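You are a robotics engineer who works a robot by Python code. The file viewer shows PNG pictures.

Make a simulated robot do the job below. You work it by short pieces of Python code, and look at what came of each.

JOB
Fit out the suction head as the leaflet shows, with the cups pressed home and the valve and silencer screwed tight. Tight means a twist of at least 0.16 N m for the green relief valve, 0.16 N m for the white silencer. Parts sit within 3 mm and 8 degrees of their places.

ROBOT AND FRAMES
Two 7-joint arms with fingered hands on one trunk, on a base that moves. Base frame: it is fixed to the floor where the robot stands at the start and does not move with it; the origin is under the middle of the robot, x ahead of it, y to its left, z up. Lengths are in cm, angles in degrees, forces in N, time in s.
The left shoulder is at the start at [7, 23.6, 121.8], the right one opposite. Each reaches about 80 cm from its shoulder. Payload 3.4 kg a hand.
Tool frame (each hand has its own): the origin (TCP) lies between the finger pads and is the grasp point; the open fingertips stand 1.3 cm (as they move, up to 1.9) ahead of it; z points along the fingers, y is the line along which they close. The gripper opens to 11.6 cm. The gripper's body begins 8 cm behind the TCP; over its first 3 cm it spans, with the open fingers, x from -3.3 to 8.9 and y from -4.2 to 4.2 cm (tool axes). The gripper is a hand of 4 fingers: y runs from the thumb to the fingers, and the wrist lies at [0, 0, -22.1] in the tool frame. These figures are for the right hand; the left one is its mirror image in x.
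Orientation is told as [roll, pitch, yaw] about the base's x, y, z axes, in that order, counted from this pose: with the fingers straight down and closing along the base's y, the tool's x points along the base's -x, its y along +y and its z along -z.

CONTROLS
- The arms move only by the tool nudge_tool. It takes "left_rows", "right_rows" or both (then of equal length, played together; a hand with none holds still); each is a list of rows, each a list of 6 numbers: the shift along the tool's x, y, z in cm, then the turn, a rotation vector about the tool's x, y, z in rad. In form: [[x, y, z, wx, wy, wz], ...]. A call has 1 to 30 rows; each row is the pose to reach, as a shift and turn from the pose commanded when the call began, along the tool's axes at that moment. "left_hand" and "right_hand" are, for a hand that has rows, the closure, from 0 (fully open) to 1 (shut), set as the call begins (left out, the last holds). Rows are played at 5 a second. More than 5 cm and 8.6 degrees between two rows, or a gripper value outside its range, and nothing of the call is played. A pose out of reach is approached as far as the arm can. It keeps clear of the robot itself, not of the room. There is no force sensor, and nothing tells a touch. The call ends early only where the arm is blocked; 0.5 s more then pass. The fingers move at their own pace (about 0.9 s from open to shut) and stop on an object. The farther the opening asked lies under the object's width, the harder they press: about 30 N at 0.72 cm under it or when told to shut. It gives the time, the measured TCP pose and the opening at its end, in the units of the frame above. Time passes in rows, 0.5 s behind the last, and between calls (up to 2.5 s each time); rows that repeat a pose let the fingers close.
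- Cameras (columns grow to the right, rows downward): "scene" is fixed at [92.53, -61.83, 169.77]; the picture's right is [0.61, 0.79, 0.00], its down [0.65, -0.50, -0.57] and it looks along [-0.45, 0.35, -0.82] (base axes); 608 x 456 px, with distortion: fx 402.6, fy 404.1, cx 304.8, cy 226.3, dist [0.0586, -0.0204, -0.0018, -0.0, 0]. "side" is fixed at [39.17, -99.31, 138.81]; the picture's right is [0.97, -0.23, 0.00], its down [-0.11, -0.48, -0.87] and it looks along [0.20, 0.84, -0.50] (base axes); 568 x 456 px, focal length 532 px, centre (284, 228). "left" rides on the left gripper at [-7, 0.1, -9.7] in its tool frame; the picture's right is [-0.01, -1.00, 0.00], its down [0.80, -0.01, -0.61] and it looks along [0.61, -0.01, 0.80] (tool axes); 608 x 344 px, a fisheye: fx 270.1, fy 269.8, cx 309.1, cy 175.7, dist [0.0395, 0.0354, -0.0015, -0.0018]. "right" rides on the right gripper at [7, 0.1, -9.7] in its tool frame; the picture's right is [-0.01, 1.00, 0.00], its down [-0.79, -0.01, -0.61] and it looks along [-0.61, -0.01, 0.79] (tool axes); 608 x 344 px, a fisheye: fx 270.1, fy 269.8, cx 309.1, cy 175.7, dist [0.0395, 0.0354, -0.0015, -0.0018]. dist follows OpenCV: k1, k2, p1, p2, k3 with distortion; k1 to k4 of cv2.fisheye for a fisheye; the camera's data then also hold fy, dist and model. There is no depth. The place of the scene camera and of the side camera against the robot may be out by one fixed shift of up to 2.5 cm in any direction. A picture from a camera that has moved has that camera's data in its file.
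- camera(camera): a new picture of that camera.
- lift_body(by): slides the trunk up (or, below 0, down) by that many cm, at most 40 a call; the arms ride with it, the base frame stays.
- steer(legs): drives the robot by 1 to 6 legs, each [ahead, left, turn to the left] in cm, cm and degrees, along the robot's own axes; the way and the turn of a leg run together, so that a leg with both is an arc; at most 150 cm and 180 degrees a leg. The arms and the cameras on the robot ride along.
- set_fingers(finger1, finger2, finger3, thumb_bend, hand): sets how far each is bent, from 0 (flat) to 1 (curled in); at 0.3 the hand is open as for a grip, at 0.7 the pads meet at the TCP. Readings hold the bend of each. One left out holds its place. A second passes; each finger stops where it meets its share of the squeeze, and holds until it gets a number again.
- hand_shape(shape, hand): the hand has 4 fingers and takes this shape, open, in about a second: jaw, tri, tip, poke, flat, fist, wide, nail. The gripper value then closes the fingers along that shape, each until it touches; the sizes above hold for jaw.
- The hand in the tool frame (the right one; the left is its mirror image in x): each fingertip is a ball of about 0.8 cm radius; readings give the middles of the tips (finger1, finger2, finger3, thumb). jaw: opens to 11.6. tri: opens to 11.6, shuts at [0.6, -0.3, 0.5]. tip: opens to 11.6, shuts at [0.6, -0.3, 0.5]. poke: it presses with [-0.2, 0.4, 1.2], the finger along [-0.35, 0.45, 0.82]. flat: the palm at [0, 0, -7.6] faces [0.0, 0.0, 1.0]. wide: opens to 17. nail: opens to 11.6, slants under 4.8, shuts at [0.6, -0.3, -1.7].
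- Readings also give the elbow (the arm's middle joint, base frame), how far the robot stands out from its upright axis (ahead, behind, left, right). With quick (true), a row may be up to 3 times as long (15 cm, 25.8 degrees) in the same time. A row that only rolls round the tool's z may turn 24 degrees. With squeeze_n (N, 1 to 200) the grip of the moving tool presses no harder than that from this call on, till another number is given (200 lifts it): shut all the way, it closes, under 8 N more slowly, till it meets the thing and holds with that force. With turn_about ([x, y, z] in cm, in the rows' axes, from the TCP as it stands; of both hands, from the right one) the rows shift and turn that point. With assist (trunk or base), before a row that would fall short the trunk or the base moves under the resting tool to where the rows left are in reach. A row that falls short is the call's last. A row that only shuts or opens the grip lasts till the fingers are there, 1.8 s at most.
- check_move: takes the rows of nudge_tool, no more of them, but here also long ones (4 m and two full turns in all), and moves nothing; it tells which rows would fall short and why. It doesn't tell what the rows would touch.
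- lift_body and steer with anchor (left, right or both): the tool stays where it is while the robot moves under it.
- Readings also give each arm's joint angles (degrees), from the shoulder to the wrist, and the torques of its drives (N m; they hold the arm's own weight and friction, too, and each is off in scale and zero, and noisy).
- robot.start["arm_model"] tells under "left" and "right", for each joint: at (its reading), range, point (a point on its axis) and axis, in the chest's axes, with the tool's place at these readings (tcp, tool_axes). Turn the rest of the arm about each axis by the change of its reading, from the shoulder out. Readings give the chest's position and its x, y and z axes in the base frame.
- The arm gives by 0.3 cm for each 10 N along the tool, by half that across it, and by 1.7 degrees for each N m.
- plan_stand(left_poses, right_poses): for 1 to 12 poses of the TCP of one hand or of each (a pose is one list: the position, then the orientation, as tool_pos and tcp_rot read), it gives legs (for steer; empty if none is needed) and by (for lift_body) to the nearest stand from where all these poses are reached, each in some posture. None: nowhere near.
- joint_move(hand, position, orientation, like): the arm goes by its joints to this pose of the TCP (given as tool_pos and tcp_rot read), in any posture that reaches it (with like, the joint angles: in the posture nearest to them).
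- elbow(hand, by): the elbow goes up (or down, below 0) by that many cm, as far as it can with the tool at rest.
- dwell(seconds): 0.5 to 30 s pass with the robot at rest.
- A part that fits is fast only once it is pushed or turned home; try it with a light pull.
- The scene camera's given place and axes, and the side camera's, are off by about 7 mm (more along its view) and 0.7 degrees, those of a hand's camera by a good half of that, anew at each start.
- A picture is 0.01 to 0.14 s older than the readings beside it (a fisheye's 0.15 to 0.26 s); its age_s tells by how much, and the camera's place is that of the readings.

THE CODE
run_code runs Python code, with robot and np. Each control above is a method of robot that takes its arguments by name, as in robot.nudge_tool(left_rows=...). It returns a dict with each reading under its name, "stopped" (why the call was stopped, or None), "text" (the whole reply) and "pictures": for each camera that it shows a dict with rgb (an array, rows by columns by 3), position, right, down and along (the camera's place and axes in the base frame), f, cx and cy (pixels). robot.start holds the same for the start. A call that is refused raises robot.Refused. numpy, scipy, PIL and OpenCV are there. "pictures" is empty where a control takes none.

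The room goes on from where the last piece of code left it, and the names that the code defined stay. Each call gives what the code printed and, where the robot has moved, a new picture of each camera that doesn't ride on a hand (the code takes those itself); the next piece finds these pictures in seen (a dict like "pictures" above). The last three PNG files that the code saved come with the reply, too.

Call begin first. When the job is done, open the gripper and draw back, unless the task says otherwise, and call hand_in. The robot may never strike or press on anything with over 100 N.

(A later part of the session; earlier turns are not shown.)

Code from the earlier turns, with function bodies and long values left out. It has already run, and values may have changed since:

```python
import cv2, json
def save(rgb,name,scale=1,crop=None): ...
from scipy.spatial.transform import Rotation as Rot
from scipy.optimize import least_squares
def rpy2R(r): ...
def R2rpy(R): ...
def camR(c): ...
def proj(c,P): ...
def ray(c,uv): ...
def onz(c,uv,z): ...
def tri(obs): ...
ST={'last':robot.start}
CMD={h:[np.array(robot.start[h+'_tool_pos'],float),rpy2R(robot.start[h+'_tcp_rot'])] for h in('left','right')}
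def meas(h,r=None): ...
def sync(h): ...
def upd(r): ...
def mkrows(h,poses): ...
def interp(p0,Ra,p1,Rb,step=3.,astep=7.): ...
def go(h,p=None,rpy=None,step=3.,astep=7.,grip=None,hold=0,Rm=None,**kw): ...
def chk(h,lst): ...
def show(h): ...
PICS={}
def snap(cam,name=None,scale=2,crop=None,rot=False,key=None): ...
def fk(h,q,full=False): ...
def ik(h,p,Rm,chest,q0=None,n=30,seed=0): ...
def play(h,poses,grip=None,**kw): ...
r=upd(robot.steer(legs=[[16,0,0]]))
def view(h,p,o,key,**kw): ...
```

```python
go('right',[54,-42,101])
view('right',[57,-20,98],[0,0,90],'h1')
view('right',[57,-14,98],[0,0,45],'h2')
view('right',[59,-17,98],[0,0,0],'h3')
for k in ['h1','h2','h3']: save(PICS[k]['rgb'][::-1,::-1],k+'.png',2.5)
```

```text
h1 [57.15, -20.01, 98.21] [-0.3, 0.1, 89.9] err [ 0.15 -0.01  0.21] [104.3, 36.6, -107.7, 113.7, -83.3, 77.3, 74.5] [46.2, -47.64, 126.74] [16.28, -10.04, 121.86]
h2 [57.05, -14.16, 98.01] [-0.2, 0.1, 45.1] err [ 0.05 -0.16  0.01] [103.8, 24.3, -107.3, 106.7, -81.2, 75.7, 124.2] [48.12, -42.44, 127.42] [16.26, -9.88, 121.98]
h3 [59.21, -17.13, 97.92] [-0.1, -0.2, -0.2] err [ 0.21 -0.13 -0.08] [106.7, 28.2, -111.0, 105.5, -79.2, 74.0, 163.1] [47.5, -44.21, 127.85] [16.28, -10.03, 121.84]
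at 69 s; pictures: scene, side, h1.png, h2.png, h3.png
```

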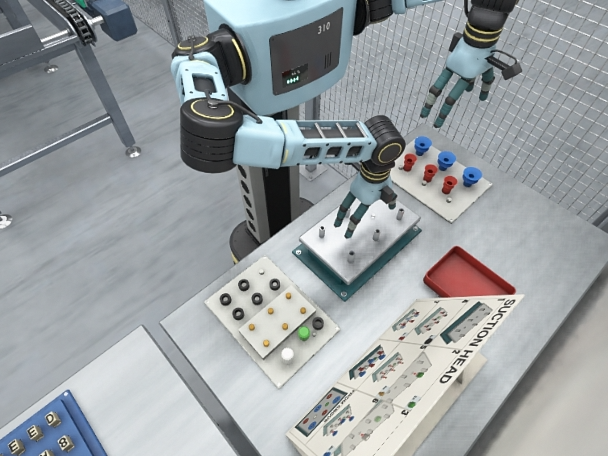

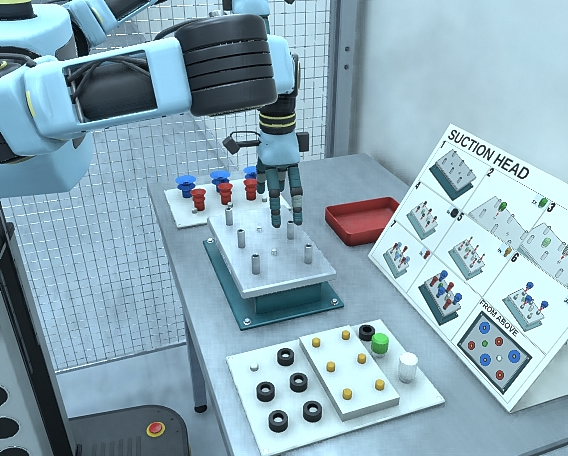

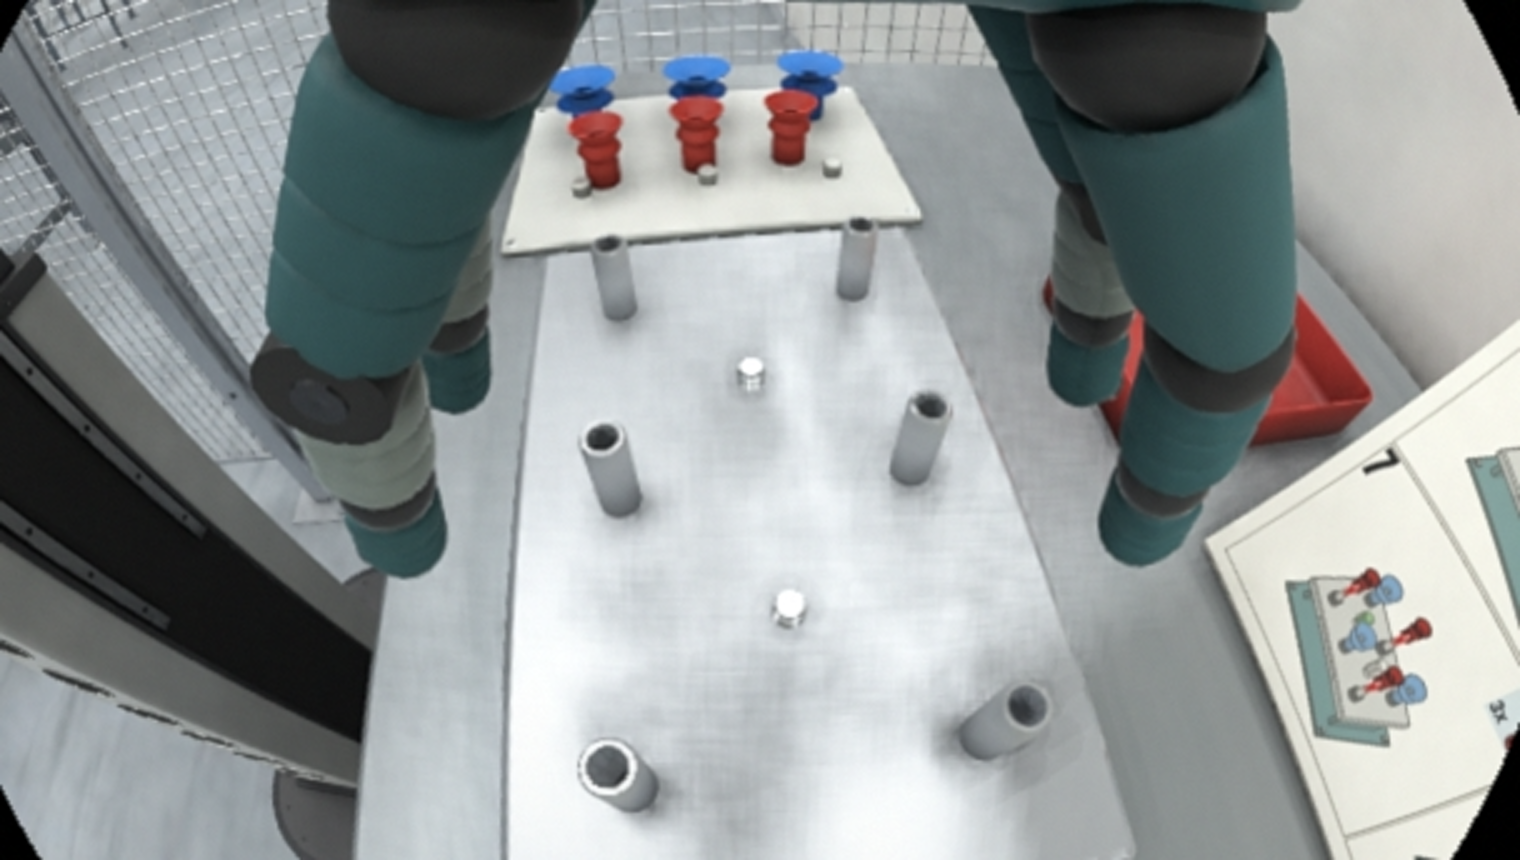

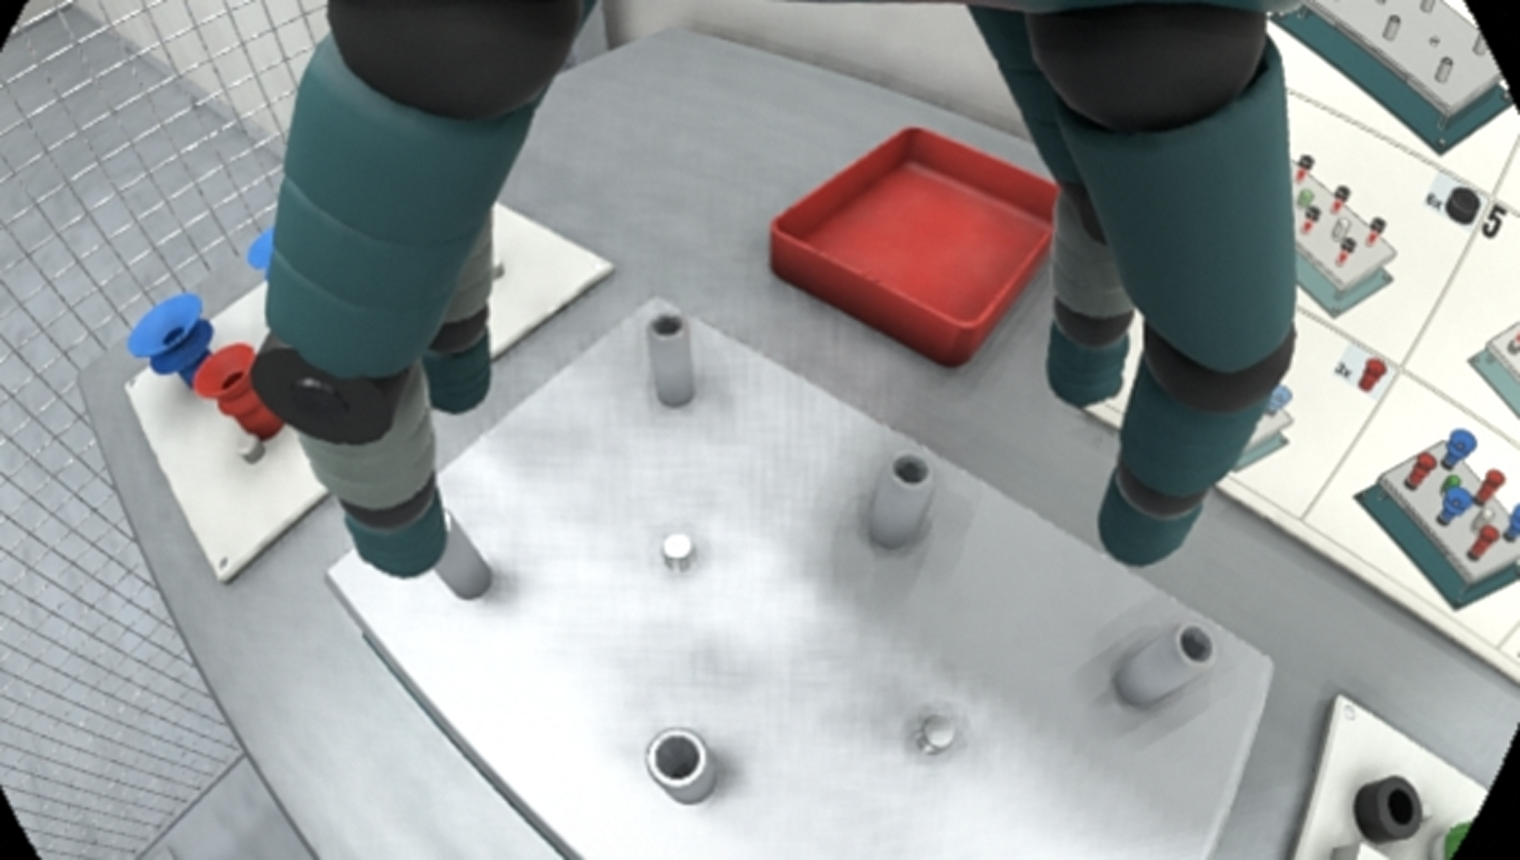

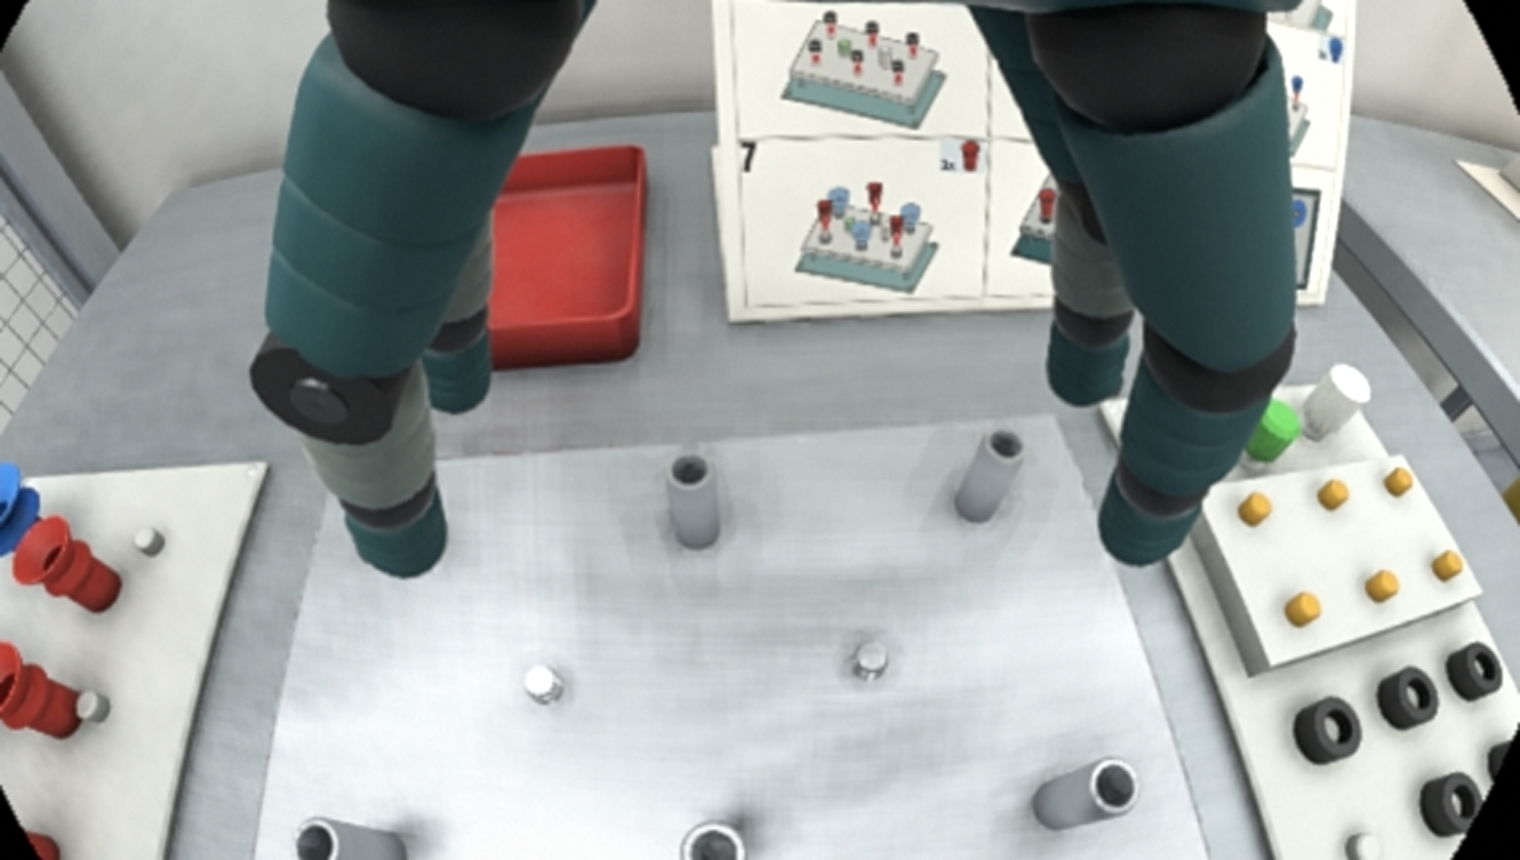

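```python
view('right',[54,-16,97],[0,0,0],'h4')
view('right',[57,-9,97],[0,0,90],'h5')
view('right',[58,-26,97],[0,0,90],'h6')
for k in ['h4','h5','h6']: save(PICS[k]['rgb'][::-1,::-1],k+'.png',2.5)
# consistency of camera pose with tcp reading
for k in ['t1','t5','h2']:
    c=PICS[k]; p,Rm=c['tcp']; print(Rm.T@(c['position']-p), (Rm.T@camR(c)).round(3).tolist())
```

```text
h4 [54.09, -16.12, 96.92] [-0.2, -0.2, -0.2] err [ 0.09 -0.12 -0.08] [107.2, 28.6, -111.5, 115.7, -81.9, 72.1, 173.0] [47.28, -44.3, 128.33] [16.26, -10.02, 121.84]
h5 [57.31, -9.16, 96.98] [0.2, 0.3, 89.9] err [ 0.31 -0.16 -0.02] [100.6, 14.6, -105.1, 98.8, -81.6, 76.5, 81.7] [49.87, -37.93, 126.02] [16.42, -10.07, 121.82]
h6 [58.1, -26.06, 97.16] [0.0, 0.1, 90.0] err [ 0.1  -0.06  0.16] [104.6, 47.0, -110.8, 115.4, -85.4, 76.8, 66.0] [42.71, -52.29, 126.03] [16.42, -10.12, 121.87]
[ 7.    0.23 -9.83] [[-0.01, -0.796, -0.606], [1.0, -0.01, -0.004], [-0.003, -0.606, 0.796]]
[ 6.81  0.16 -9.8 ] [[-0.01, -0.795, -0.607], [1.0, -0.009, -0.004], [-0.003, -0.607, 0.795]]
[ 6.88  0.19 -9.76] [[-0.012, -0.795, -0.606], [1.0, -0.01, -0.007], [-0.001, -0.606, 0.795]]
at 75 s; pictures: scene, side, h4.png, h5.png, h6.png
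```

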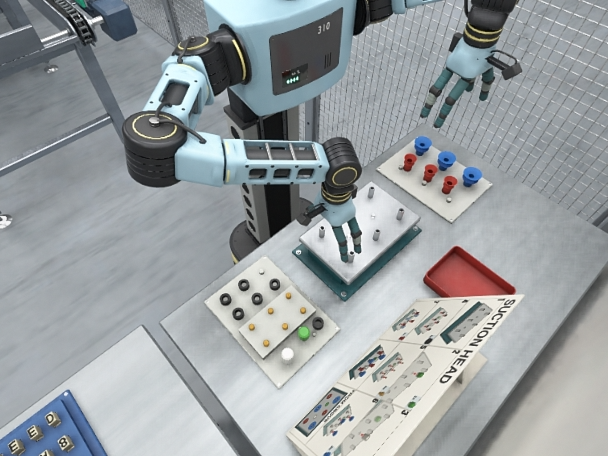

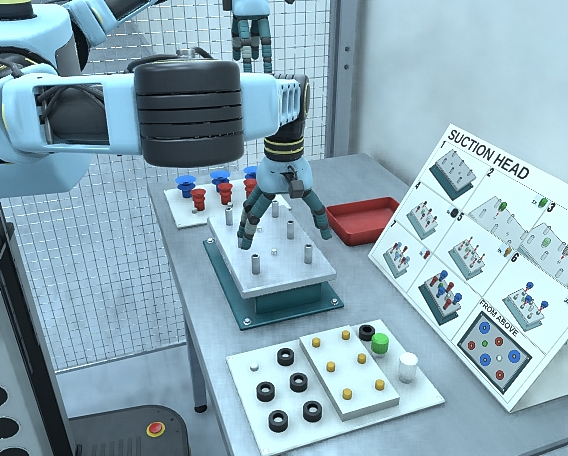

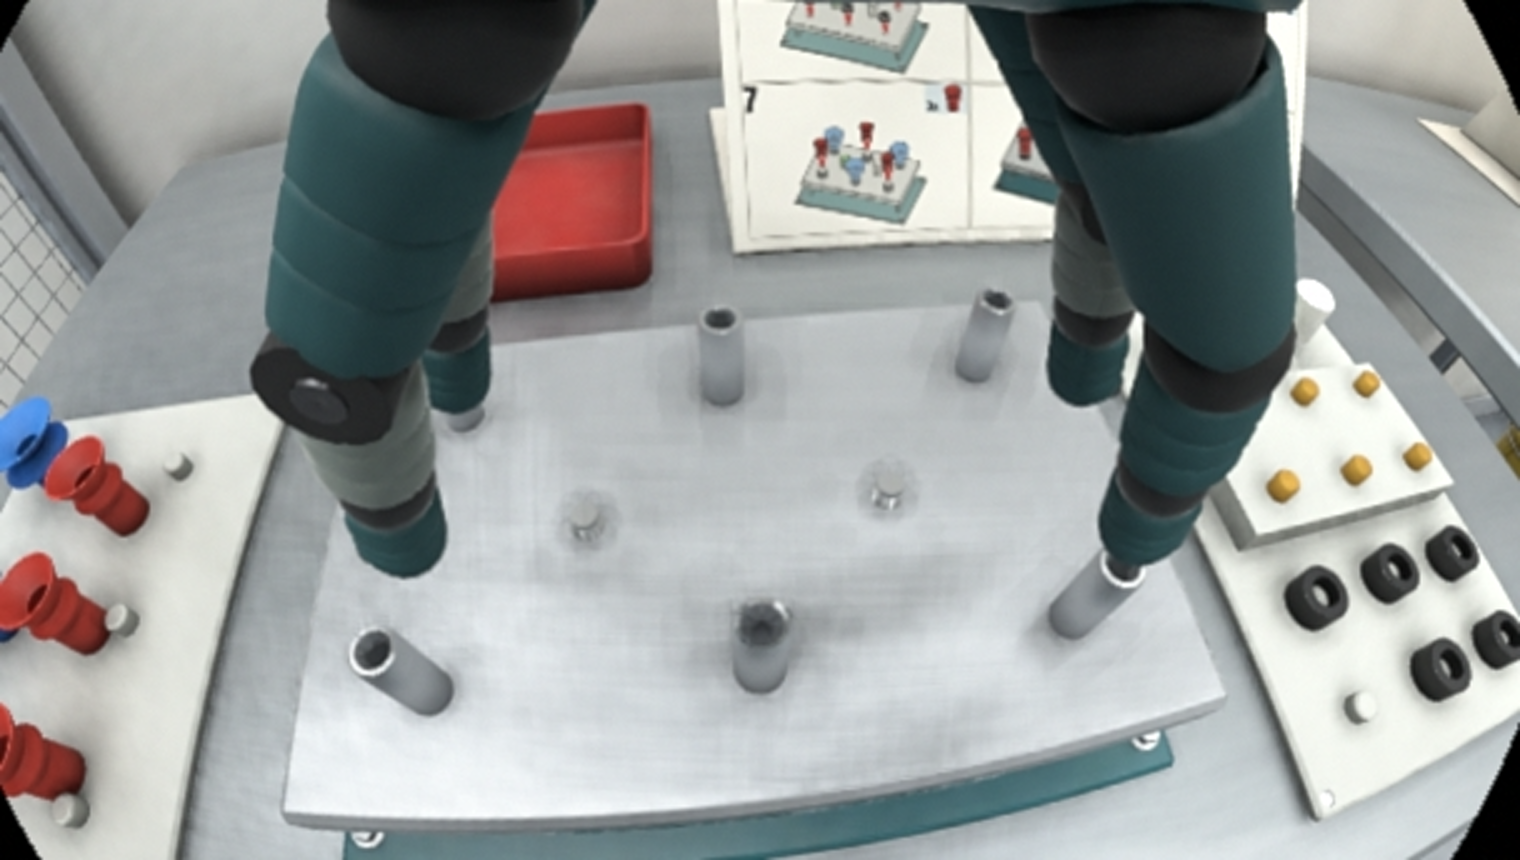

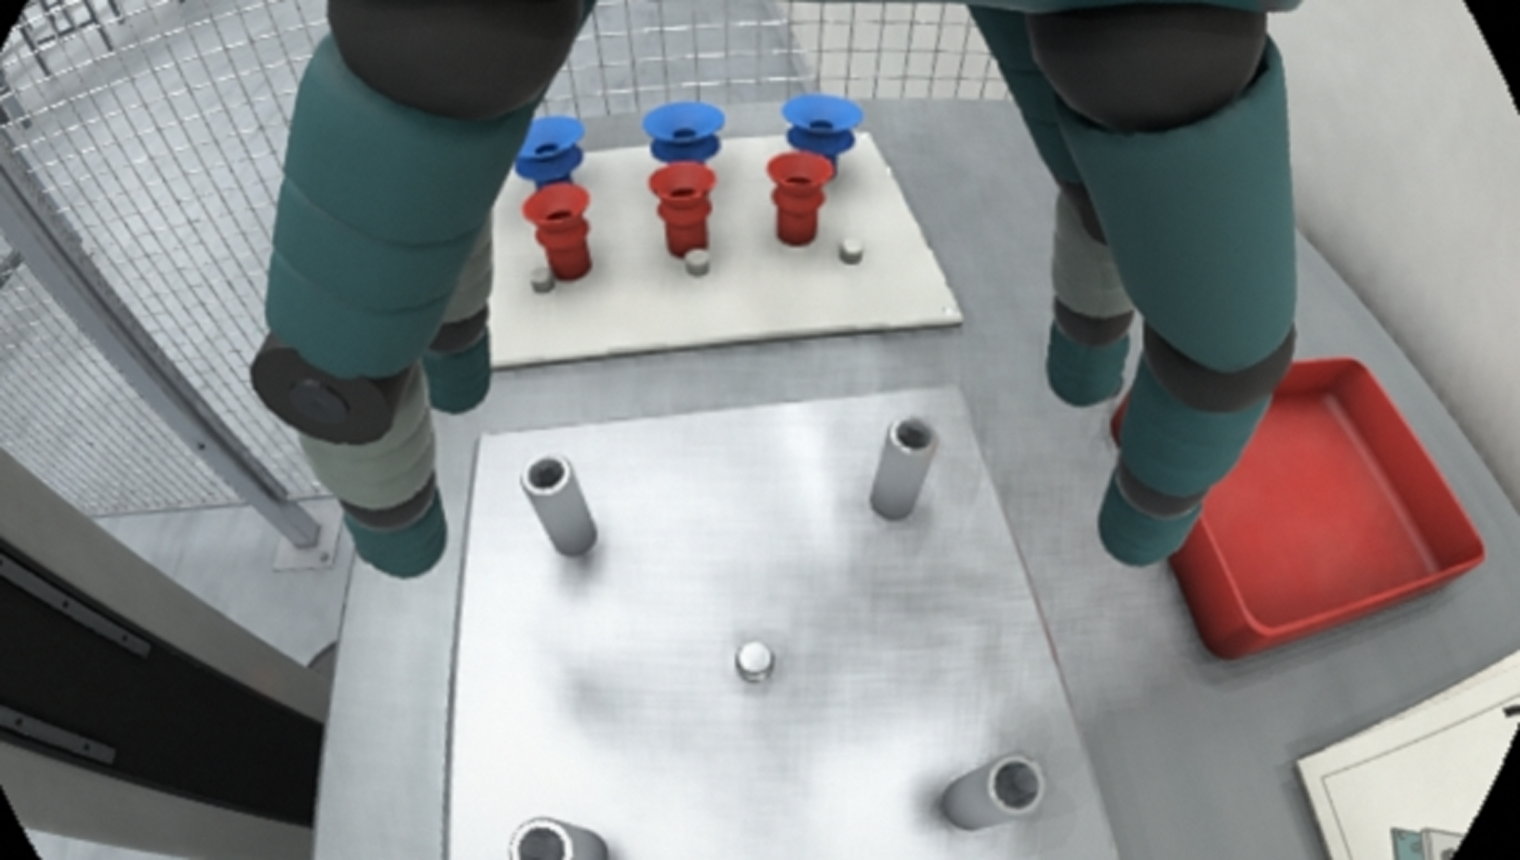

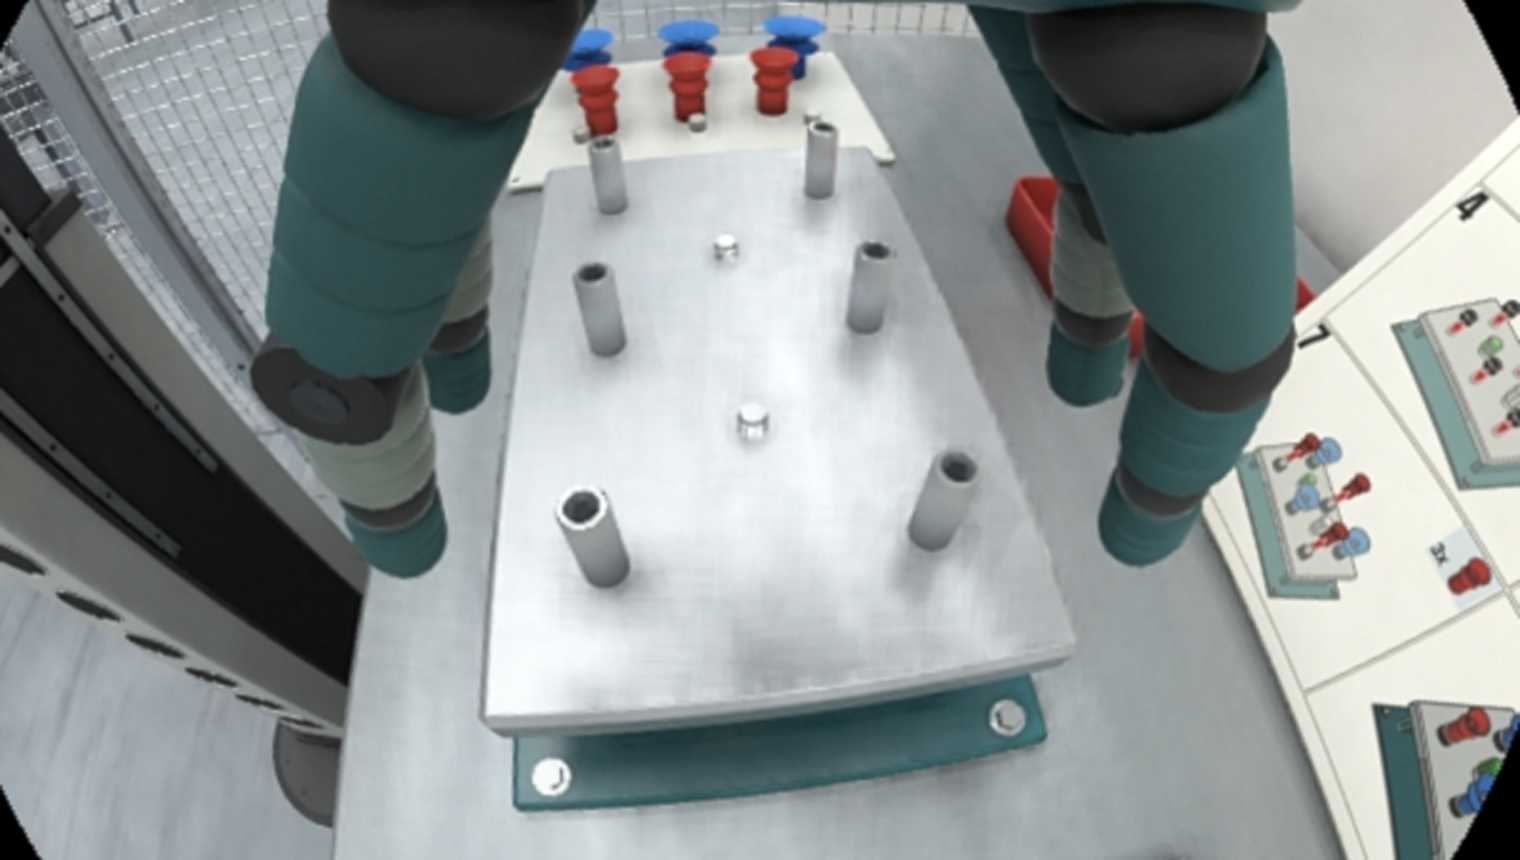

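```python
def D(X,Y,s=2.5): return np.array([607-((X+.5)/s-.5),343-((Y+.5)/s-.5)])
def chan(c,kind):
    im=c['rgb'].astype(np.float32); Rr,G,B=im[...,0],im[...,1],im[...,2]
    if kind=='yellow': return (Rr-B)
    if kind=='green': return G-(Rr+B)/2
    if kind=='red': return Rr-(G+B)/2
    if kind=='blue': return B-(Rr+G)/2
    if kind=='dark': return 255-(Rr+G+B)/3
    if kind=='light': return (Rr+G+B)/3
def contour(c,kind,uv,rad,level=None,frac=.5,U=8,seedr=0):
    ch=chan(c,kind); u,v=int(round(uv[0])),int(round(uv[1]))
    x0,y0,x1,y1=max(u-rad,0),max(v-rad,0),min(u+rad+1,ch.shape[1]),min(v+rad+1,ch.shape[0])
    if x1-x0<5 or y1-y0<5: return None
    p=cv2.resize(ch[y0:y1,x0:x1],None,fx=U,fy=U,interpolation=cv2.INTER_CUBIC)
    if level is None:
        bg=np.median(np.r_[p[0],p[-1],p[:,0],p[:,-1]]); m=p>(bg+p.max())/2; fg=np.median(p[m]); level=bg+(fg-bg)*frac
    m=(p>level).astype(np.uint8)
    cs,_=cv2.findContours(m,cv2.RETR_EXTERNAL,cv2.CHAIN_APPROX_NONE)
    s=((uv[0]-x0+.5)*U-.5,(uv[1]-y0+.5)*U-.5)
    cs=[k for k in cs if cv2.contourArea(k)>4*U*U]
    if not cs: return None
    k=max(cs,key=lambda k:cv2.pointPolygonTest(k,(float(s[0]),float(s[1])),True))[:,0,:].astype(float)
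    if k[:,0].min()<1 or k[:,1].min()<1 or k[:,0].max()>p.shape[1]-2 or k[:,1].max()>p.shape[0]-2: return None
    return (k+.5)/U-.5+[x0,y0]
DIRS=np.stack([np.cos(np.arange(16)*np.pi/8),np.sin(np.arange(16)*np.pi/8)])
def supp(pts): return (pts@DIRS).max(0)
ANG=np.arange(48)*2*np.pi/48; CIRC=np.stack([np.cos(ANG),np.sin(ANG),0*ANG],1)
def circ(C,r,A=None): return np.array(C)+r*(CIRC if A is None else CIRC@A.T)
def solid(x,y,prof): return np.concatenate([circ([x,y,z],r) for r,z in prof])
# rough positions
clk={'B1':[('t1',619,438),('t2',583,619),('t5',697,456)],'B2':[('t1',764,424),('t2',770,599),('t5',712,601)],'B3':[('t1',903,410),('t2',950,575),('t5',733,786)],
'B4':[('t1',619,344),('t2',584,475),('t5',838,441)],'B5':[('t1',748,332),('t2',749,459),('t5',873,581)],'B6':[('t1',873,321),('t2',910,443),('t5',913,757)],
'R1':[('t1',627,574),('t2',597,799),('t5',565,490)],'R2':[('t1',782,558),('t2',794,779),('t5',563,632)],'R3':[('t1',931,541),('t2',980,748),('t5',561,805)],
'R4':[('t1',806,696),('t5',420,642),('t6',648,648)],'R5':[('t1',966,670),('t5',406,806),('t6',658,825)],'R6':[('t1',608,299),('t3',576,572),('t5',934,434)],
'V':[('t2',682,360),('t3',705,539),('t4',768,500),('t5',979,505)],'W':[('t2',838,309),('t3',893,466),('t4',954,556),('t5',1083,659),('t6',1287,630)],
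'S1':[('h1',610,243),('h3',316,843),('h4',373,649),('h5',546,472),('h6',603,143)],
'S2':[('h1',603,437),('h2',677,756),('h3',713,848),('h4',762,622),('h5',541,843),('h6',593,272)],
'S3':[('h1',605,767),('h3',1114,783),('h6',582,507),('t1',102,472)],
'S4':[('h1',861,224),('h2',668,324),('h5',914,434),('h6',823,128)],
'S5':[('h1',930,405),('h2',910,468),('h3',689,469),('h4',719,318),('h5',1015,782),('h6',875,250)],
'S6':[('h1',1027,705),('h2',1195,643),('h3',1005,444),('h4',996,299),('h6',958,466),('t2',69,393)],
'U1':[('h1',751,368),('h2',677,545),('h3',541,679),('h4',585,514),('h5',755,656),('h6',725,243)],
'U2':[('h1',790,603),('h2',938,731),('h3',872,656),('h4',889,482),('h6',753,414)]}
P0={}
for k,l in clk.items():
    P0[k],e=tri([(PICS[a],D(x,y)) for a,x,y in l]); print(k,P0[k],np.abs(e).max())
```

```text
B1 [ 60.1  -39.93  85.2 ] 5.2
B2 [ 60.69 -45.43  85.27] 6.2
B3 [ 61.33 -51.    85.15] 6.1
B4 [ 65.13 -39.39  85.21] 5.6
B5 [ 65.74 -44.88  85.22] 6.8
B6 [ 66.41 -50.44  85.13] 7.2
R1 [ 55.06 -40.47  83.81] 4.5
R2 [ 55.67 -46.01  83.85] 5.1
R3 [ 56.17 -51.56  83.84] 4.9
R4 [ 50.79 -46.42  83.92] 5.5
R5 [ 51.33 -51.91  83.86] 5.0
R6 [ 69.   -38.4   84.32] 4.5
V [ 69.3  -42.65  86.35] 4.5
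W [ 71.18 -48.27  87.29] 4.6
S1 [51.87 -6.75 92.16] 6.6
S2 [ 52.81 -15.99  92.45] 7.4
S3 [ 53.69 -24.91  92.4 ] 8.1
S4 [61.62 -5.74 92.34] 3.5
S5 [ 62.39 -15.06  92.55] 9.1
S6 [ 63.12 -24.12  92.73] 8.3
U1 [ 57.18 -11.01  89.67] 5.4
U2 [ 57.99 -20.16  90.07] 5.6
at 75 s; pictures: none, as the robot has not moved
```

```python
MN={'right':(np.array([7,0.1,-9.7]),None)}
Ms=[PICS[k]['tcp'][1].T@camR(PICS[k]) for k in PICS]; Mt=[PICS[k]['tcp'][1].T@(PICS[k]['position']-PICS[k]['tcp'][0]) for k in PICS]
MR0=Rot.from_matrix(np.array(Ms)).mean().as_matrix(); MT0=np.mean(Mt,0); print(MT0,np.std(Mt,0),np.degrees(Rot.from_matrix(np.array([m@MR0.T for m in Ms])).as_rotvec()).std(0))
def mkcam(c,p,Rm):
    d={k:c[k] for k in c if k not in('position','right','down','along')}; d.update(position=p,right=Rm[:,0],down=Rm[:,1],along=Rm[:,2]); return d
def base_pose(c,mode):
    if mode=='tcp': return c['tcp']
    Rt=camR(c); u,s,vt=np.linalg.svd(Rt); Rt=u@vt@MR0.T
    return c['position']-Rt@MT0,Rt
def camfrom(c,m,dv=None,mode='cam'):
    p,Rt=base_pose(c,mode)
    if dv is not None: p=p+dv[:3]; Rt=Rot.from_rotvec(dv[3:]).as_matrix()@Rt
    return mkcam(c,p+Rt@(MT0+m[:3]),Rt@Rot.from_rotvec(m[3:6]).as_matrix()@MR0)
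names=list(clk); views=sorted({a for l in clk.values() for a,_,_ in l})
def run(mode,free):
    def res(x):
        m=x[:6]; P=x[6:6+3*len(names)].reshape(-1,3); dv=x[6+3*len(names):].reshape(-1,6) if free else None
        cams={v:camfrom(PICS[v],m,dv[i] if free else None,mode) for i,v in enumerate(views)}
        out=[(proj(cams[a],P[j])[0]-D(X,Y))/0.5 for j,k in enumerate(names) for a,X,Y in clk[k]]
        out.append(m/np.array([.4]*3+[.007]*3))
        if free: out.append((dv/np.array([.05]*3+[.002]*3)).ravel())
        return np.concatenate(out)
    x0=np.r_[np.zeros(6),np.ravel([P0[k] for k in names]),np.zeros(6*len(views) if free else 0)]
    o=least_squares(res,x0); n=sum(len(l) for l in clk.values())*2
    print(mode,free,'rms px',o.fun[:n].std()*.5,'mount',o.x[:3],np.degrees(o.x[3:6])); return o
for mode in('cam','tcp'):
    for free in (0,1):
        o=run(mode,free)
        if free: print((o.x[6+3*len(names):].reshape(-1,6)*[1,1,1,57.3,57.3,57.3]).std(0))
        if mode=='cam' and free: ob=o
for j,k in enumerate(names): print(k,ob.x[6+3*j:9+3*j])
```

```text
[ 6.96  0.2  -9.81] [0.1  0.08 0.1 ] [0.09 0.07 0.09]
cam 0 rms px 1.036889245555585 mount [ 0.18  0.42 -0.74] [-0.36 -0.5  -0.43]
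cam 1 rms px 0.38750670315678254 mount [ 0.2   0.47 -0.01] [-0.29 -0.75 -0.22]
[0.08 0.04 0.04 0.04 0.05 0.25]
tcp 0 rms px 1.1320794386075954 mount [ 0.05  0.35 -0.24] [-0.41 -0.07 -0.17]
tcp 1 rms px 0.3922568274683733 mount [0.2  0.4  0.03] [-0.29 -0.7  -0.08]
[0.08 0.05 0.05 0.04 0.06 0.26]
B1 [ 59.76 -39.65  85.75]
B2 [ 60.4  -45.05  85.75]
B3 [ 61.05 -50.55  85.63]
B4 [ 64.73 -39.09  85.76]
B5 [ 65.38 -44.49  85.71]
B6 [ 66.04 -49.98  85.65]
R1 [ 54.83 -40.2   84.4 ]
R2 [ 55.47 -45.63  84.34]
R3 [ 56.   -51.11  84.29]
R4 [ 50.48 -46.24  84.35]
R5 [ 51.06 -51.66  84.28]
R6 [ 68.72 -38.    84.71]
V [ 69.08 -42.19  86.44]
W [ 71.19 -47.88  86.98]
S1 [51.45 -6.82 92.73]
S2 [ 52.42 -15.74  92.67]
S3 [ 53.3  -24.73  92.64]
S4 [60.96 -5.85 92.8 ]
S5 [ 61.95 -14.73  92.74]
S6 [ 62.88 -23.71  92.75]
U1 [ 56.71 -10.8   90.08]
U2 [ 57.65 -19.74  90.06]
at 75 s; pictures: none, as the robot has not moved
```

```python
dv=ob.x[6+3*len(names):].reshape(-1,6)*[1,1,1,57.3,57.3,57.3]
for v,d in zip(views,dv): print(v,d)
c1=snap('right',key='h6b'); r=upd(robot.dwell(seconds=1.5)); c2=snap('right',key='h6c'); show('right')
print(PICS['h6']['position'],c1['position'],c2['position'],PICS['h6']['tcp'][0],c2['tcp'][0])
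g=lambda c:cv2.cvtColor(c['rgb'],cv2.COLOR_RGB2GRAY).astype(np.float32)[100:250,200:420]
print(cv2.phaseCorrelate(g(PICS['h6']),g(c1)),cv2.phaseCorrelate(g(PICS['h6']),g(c2)))
go('right',[58,-42,100],[0,0,90])
def view(h,p,o,key,**kw):
    go(h,p,o,step=4,astep=8,hold=4); c=snap(h,key=key); r=ST['last']
    print(key,r[h+'_tool_pos'],r[h+'_tcp_rot'],'err',meas(h)[0]-CMD[h][0],r[h+'_joint angles'],r[h+'_elbow'],r['chest position']); return c
view('right',[60,-46,95],[-20,0,90],'t7')
view('right',[60,-46,95],[20,0,90],'t8')
view('right',[60,-46,95],[0,-20,90],'t9')
for k in ['t7','t8','t9']: save(PICS[k]['rgb'][::-1,::-1],k+'.png',2)
```

```text
h1 [-0.09 -0.   -0.1  -0.06  0.09 -0.1 ]
h2 [ 0.06  0.03  0.04 -0.01 -0.05  0.  ]
h3 [-0.15  0.08  0.06 -0.06  0.02  0.77]
h4 [ 0.09  0.01 -0.04  0.04  0.01 -0.21]
h5 [ 0.11 -0.08  0.02 -0.02 -0.   -0.18]
h6 [-0.1   0.02  0.02  0.1   0.04 -0.14]
t1 [-0.   -0.01  0.04 -0.05 -0.08 -0.03]
t2 [ 0.01 -0.07  0.03  0.01  0.06 -0.1 ]
t3 [ 0.02  0.    0.03  0.   -0.02  0.02]
t4 [ 0.01 -0.   -0.    0.01 -0.   -0.03]
t5 [-0.02  0.   -0.06 -0.02  0.03 -0.1 ]
t6 [ 0.07  0.03 -0.04  0.02 -0.06  0.11]
t 76.6 right pos [58.15, -26.04, 97.26] rot [0.0, 0.2, 89.9] w 11.61 err [ 0.15 -0.04  0.26] 
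   q [104.7, 46.9, -110.7, 115.4, -85.3, 77.0, 66.1] tau [10.64, -1.24, 6.31, -1.21, 0.06, 0.07, 0.08] elb [43.21, -51.87, 126.22]
[ 58.02 -32.95 106.89] [ 58.02 -32.95 106.89] [ 57.93 -32.94 106.91] [ 58.1  -26.06  97.16] [ 58.15 -26.04  97.26]
((0.49510813765968464, 0.009957358213895873), 0.990752251066985) ((0.8431319102072763, -0.3963949951297394), 0.9176253723144532)
t7 [60.12, -46.09, 95.23] [-20.3, 0.1, 89.9] err [ 0.12 -0.09  0.23] [102.9, 88.8, -114.6, 123.8, -109.4, 64.0, 39.5] [26.15, -61.0, 121.56] [16.24, -10.04, 121.98]
t8 [60.14, -46.14, 95.01] [20.0, 0.0, 89.9] err [ 0.14 -0.14  0.01] [101.2, 58.0, -116.1, 85.0, -74.4, 92.3, 23.7] [39.6, -55.46, 123.74] [16.37, -10.0, 122.02]
t9 [60.1, -46.11, 95.04] [-0.3, -20.1, 90.0] err [ 0.1  -0.11  0.04] [99.5, 79.4, -110.9, 97.9, -70.1, 72.6, 13.0] [30.41, -60.21, 122.32] [16.2, -10.06, 121.87]
at 84 s; pictures: scene, side, t7.png, t8.png, t9.png
```

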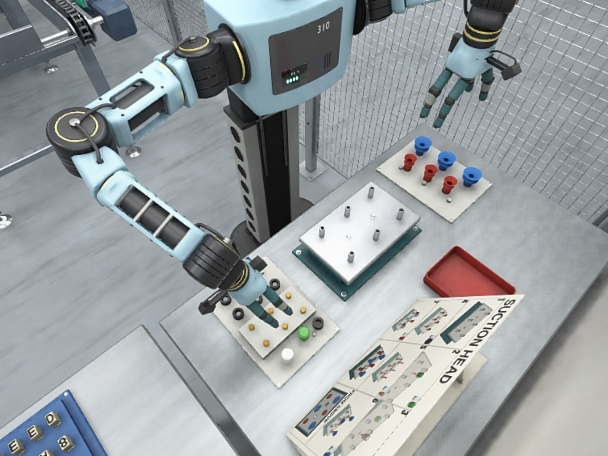

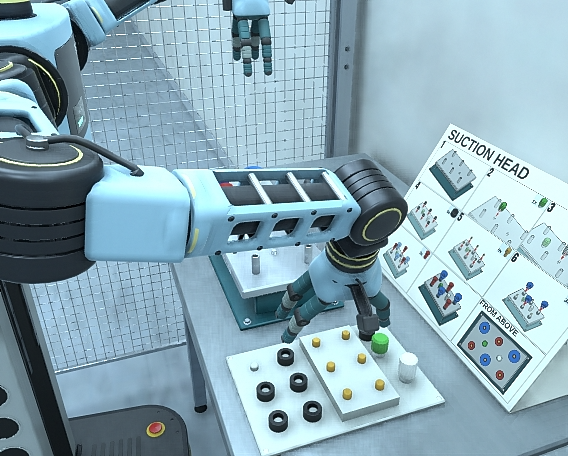

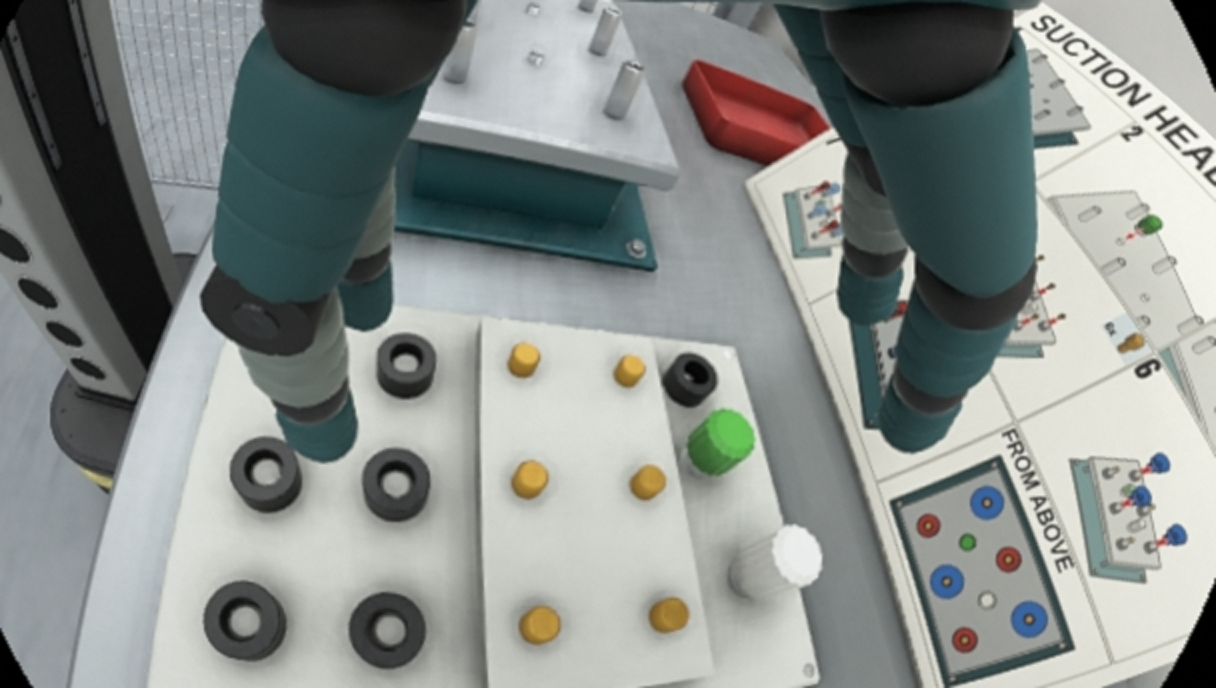

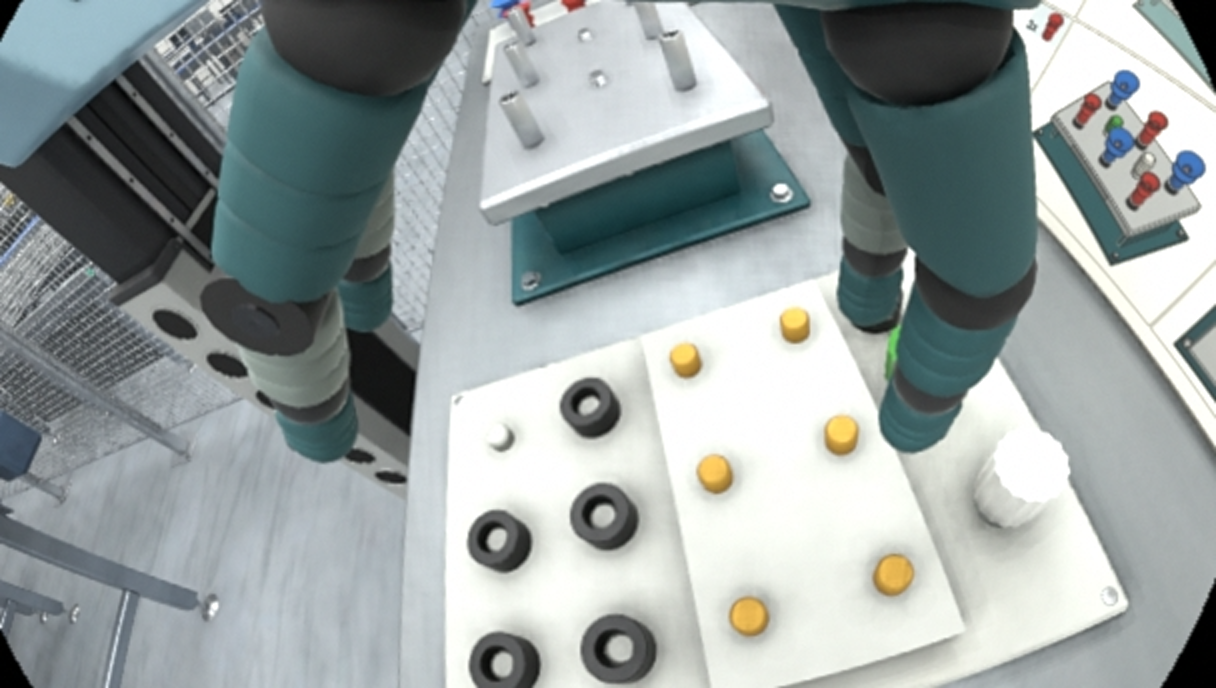

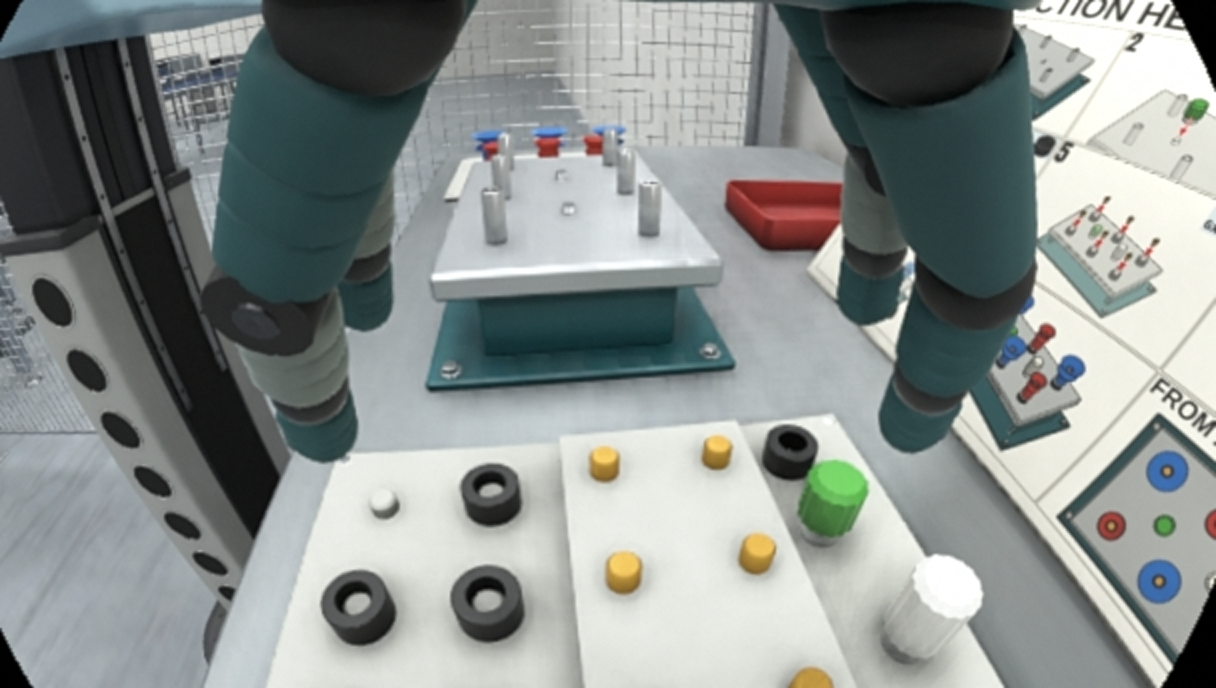

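```python
def view(h,p,o,key,**kw):
    go(h,p,o,step=4,astep=8,hold=3); upd(robot.dwell(seconds=0.6)); c=snap(h,key=key); r=ST['last']
    print(key,r[h+'_tool_pos'],r[h+'_tcp_rot'],'err',meas(h)[0]-CMD[h][0],r[h+'_joint angles'],r[h+'_elbow'],r['chest position']); return c
view('right',[60,-50,94],[0,18,90],'t10')
view('right',[61,-44,92],[0,0,90],'t11')
view('right',[62,-45,92],[0,0,0],'t12')
view('right',[60,-45,93],[0,0,135],'t13')
view('right',[61,-45,93],[0,0,180],'t14')
M=ob.x[:6].copy(); PP={k:ob.x[6+3*j:9+3*j] for j,k in enumerate(names)}
tv=['t%d'%i for i in range(1,15)]
OBS=[]; dbg={}
for v in tv:
    c=camfrom(PICS[v],M); im=cv2.resize(c['rgb'],None,fx=2,fy=2,interpolation=cv2.INTER_CUBIC)
    for k in names:
        if k[0] not in 'BR' : continue
        prof=[(.55,PP[k][2]),(.55,PP[k][2]-.9)] if k[0]=='B' else [(1.15,PP[k][2]),(1.15,PP[k][2]-1.3)]
        pts=proj(c,solid(*PP[k][:2],prof)); ce=(pts.max(0)+pts.min(0))/2; rad=int((pts.max(0)-pts.min(0)).max()/2+7)
        if not(8<ce[0]<600 and 8<ce[1]<336): continue
        ct=contour(c,'yellow' if k[0]=='B' else 'dark',ce,rad)
        if ct is None: continue
        d=supp(ct)-supp(pts)
        if np.abs(d[:8]+d[8:]).max()>3.5 or np.abs(d).max()>7: continue
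        OBS.append((v,k,supp(ct))); cv2.polylines(im,[np.int32((ct*2+.5)*16)],True,(255,0,0),1,cv2.LINE_AA,4)
    dbg[v]=im
print(len(OBS))
save(np.vstack([dbg['t12'][::-1,::-1],dbg['t14'][::-1,::-1]]),'d.png')
```

```text
t10 [60.03, -50.13, 94.09] [-0.2, 17.9, 89.9] err [ 0.03 -0.13  0.09] [100.1, 70.0, -114.6, 107.8, -105.8, 85.6, 39.7] [34.56, -58.42, 123.2] [16.3, -10.08, 122.46]
t11 [61.14, -43.91, 92.03] [-0.2, 0.2, 89.9] err [0.14 0.09 0.03] [95.1, 69.1, -110.3, 104.2, -92.5, 74.3, 35.1] [35.0, -57.96, 122.63] [16.31, -10.07, 122.46]
t12 [62.1, -45.12, 92.07] [0.0, 0.1, 0.3] err [ 0.1  -0.12  0.07] [90.3, 68.3, -105.4, 100.1, -92.6, 75.2, 121.8] [35.58, -58.14, 122.37] [16.22, -10.08, 123.0]
t13 [60.16, -45.11, 93.14] [0.0, 0.0, 134.9] err [ 0.16 -0.11  0.14] [87.3, 72.7, -101.0, 105.7, -94.7, 77.0, -11.4] [33.63, -58.91, 122.37] [16.28, -10.13, 123.48]
t14 [60.98, -45.1, 93.15] [0.1, -0.1, 179.6] err [-0.02 -0.1   0.15] [87.5, 70.7, -101.4, 103.2, -94.1, 76.8, -56.7] [34.34, -58.73, 122.42] [16.19, -10.12, 123.6]
80
at 100 s; pictures: scene, side, d.png
```

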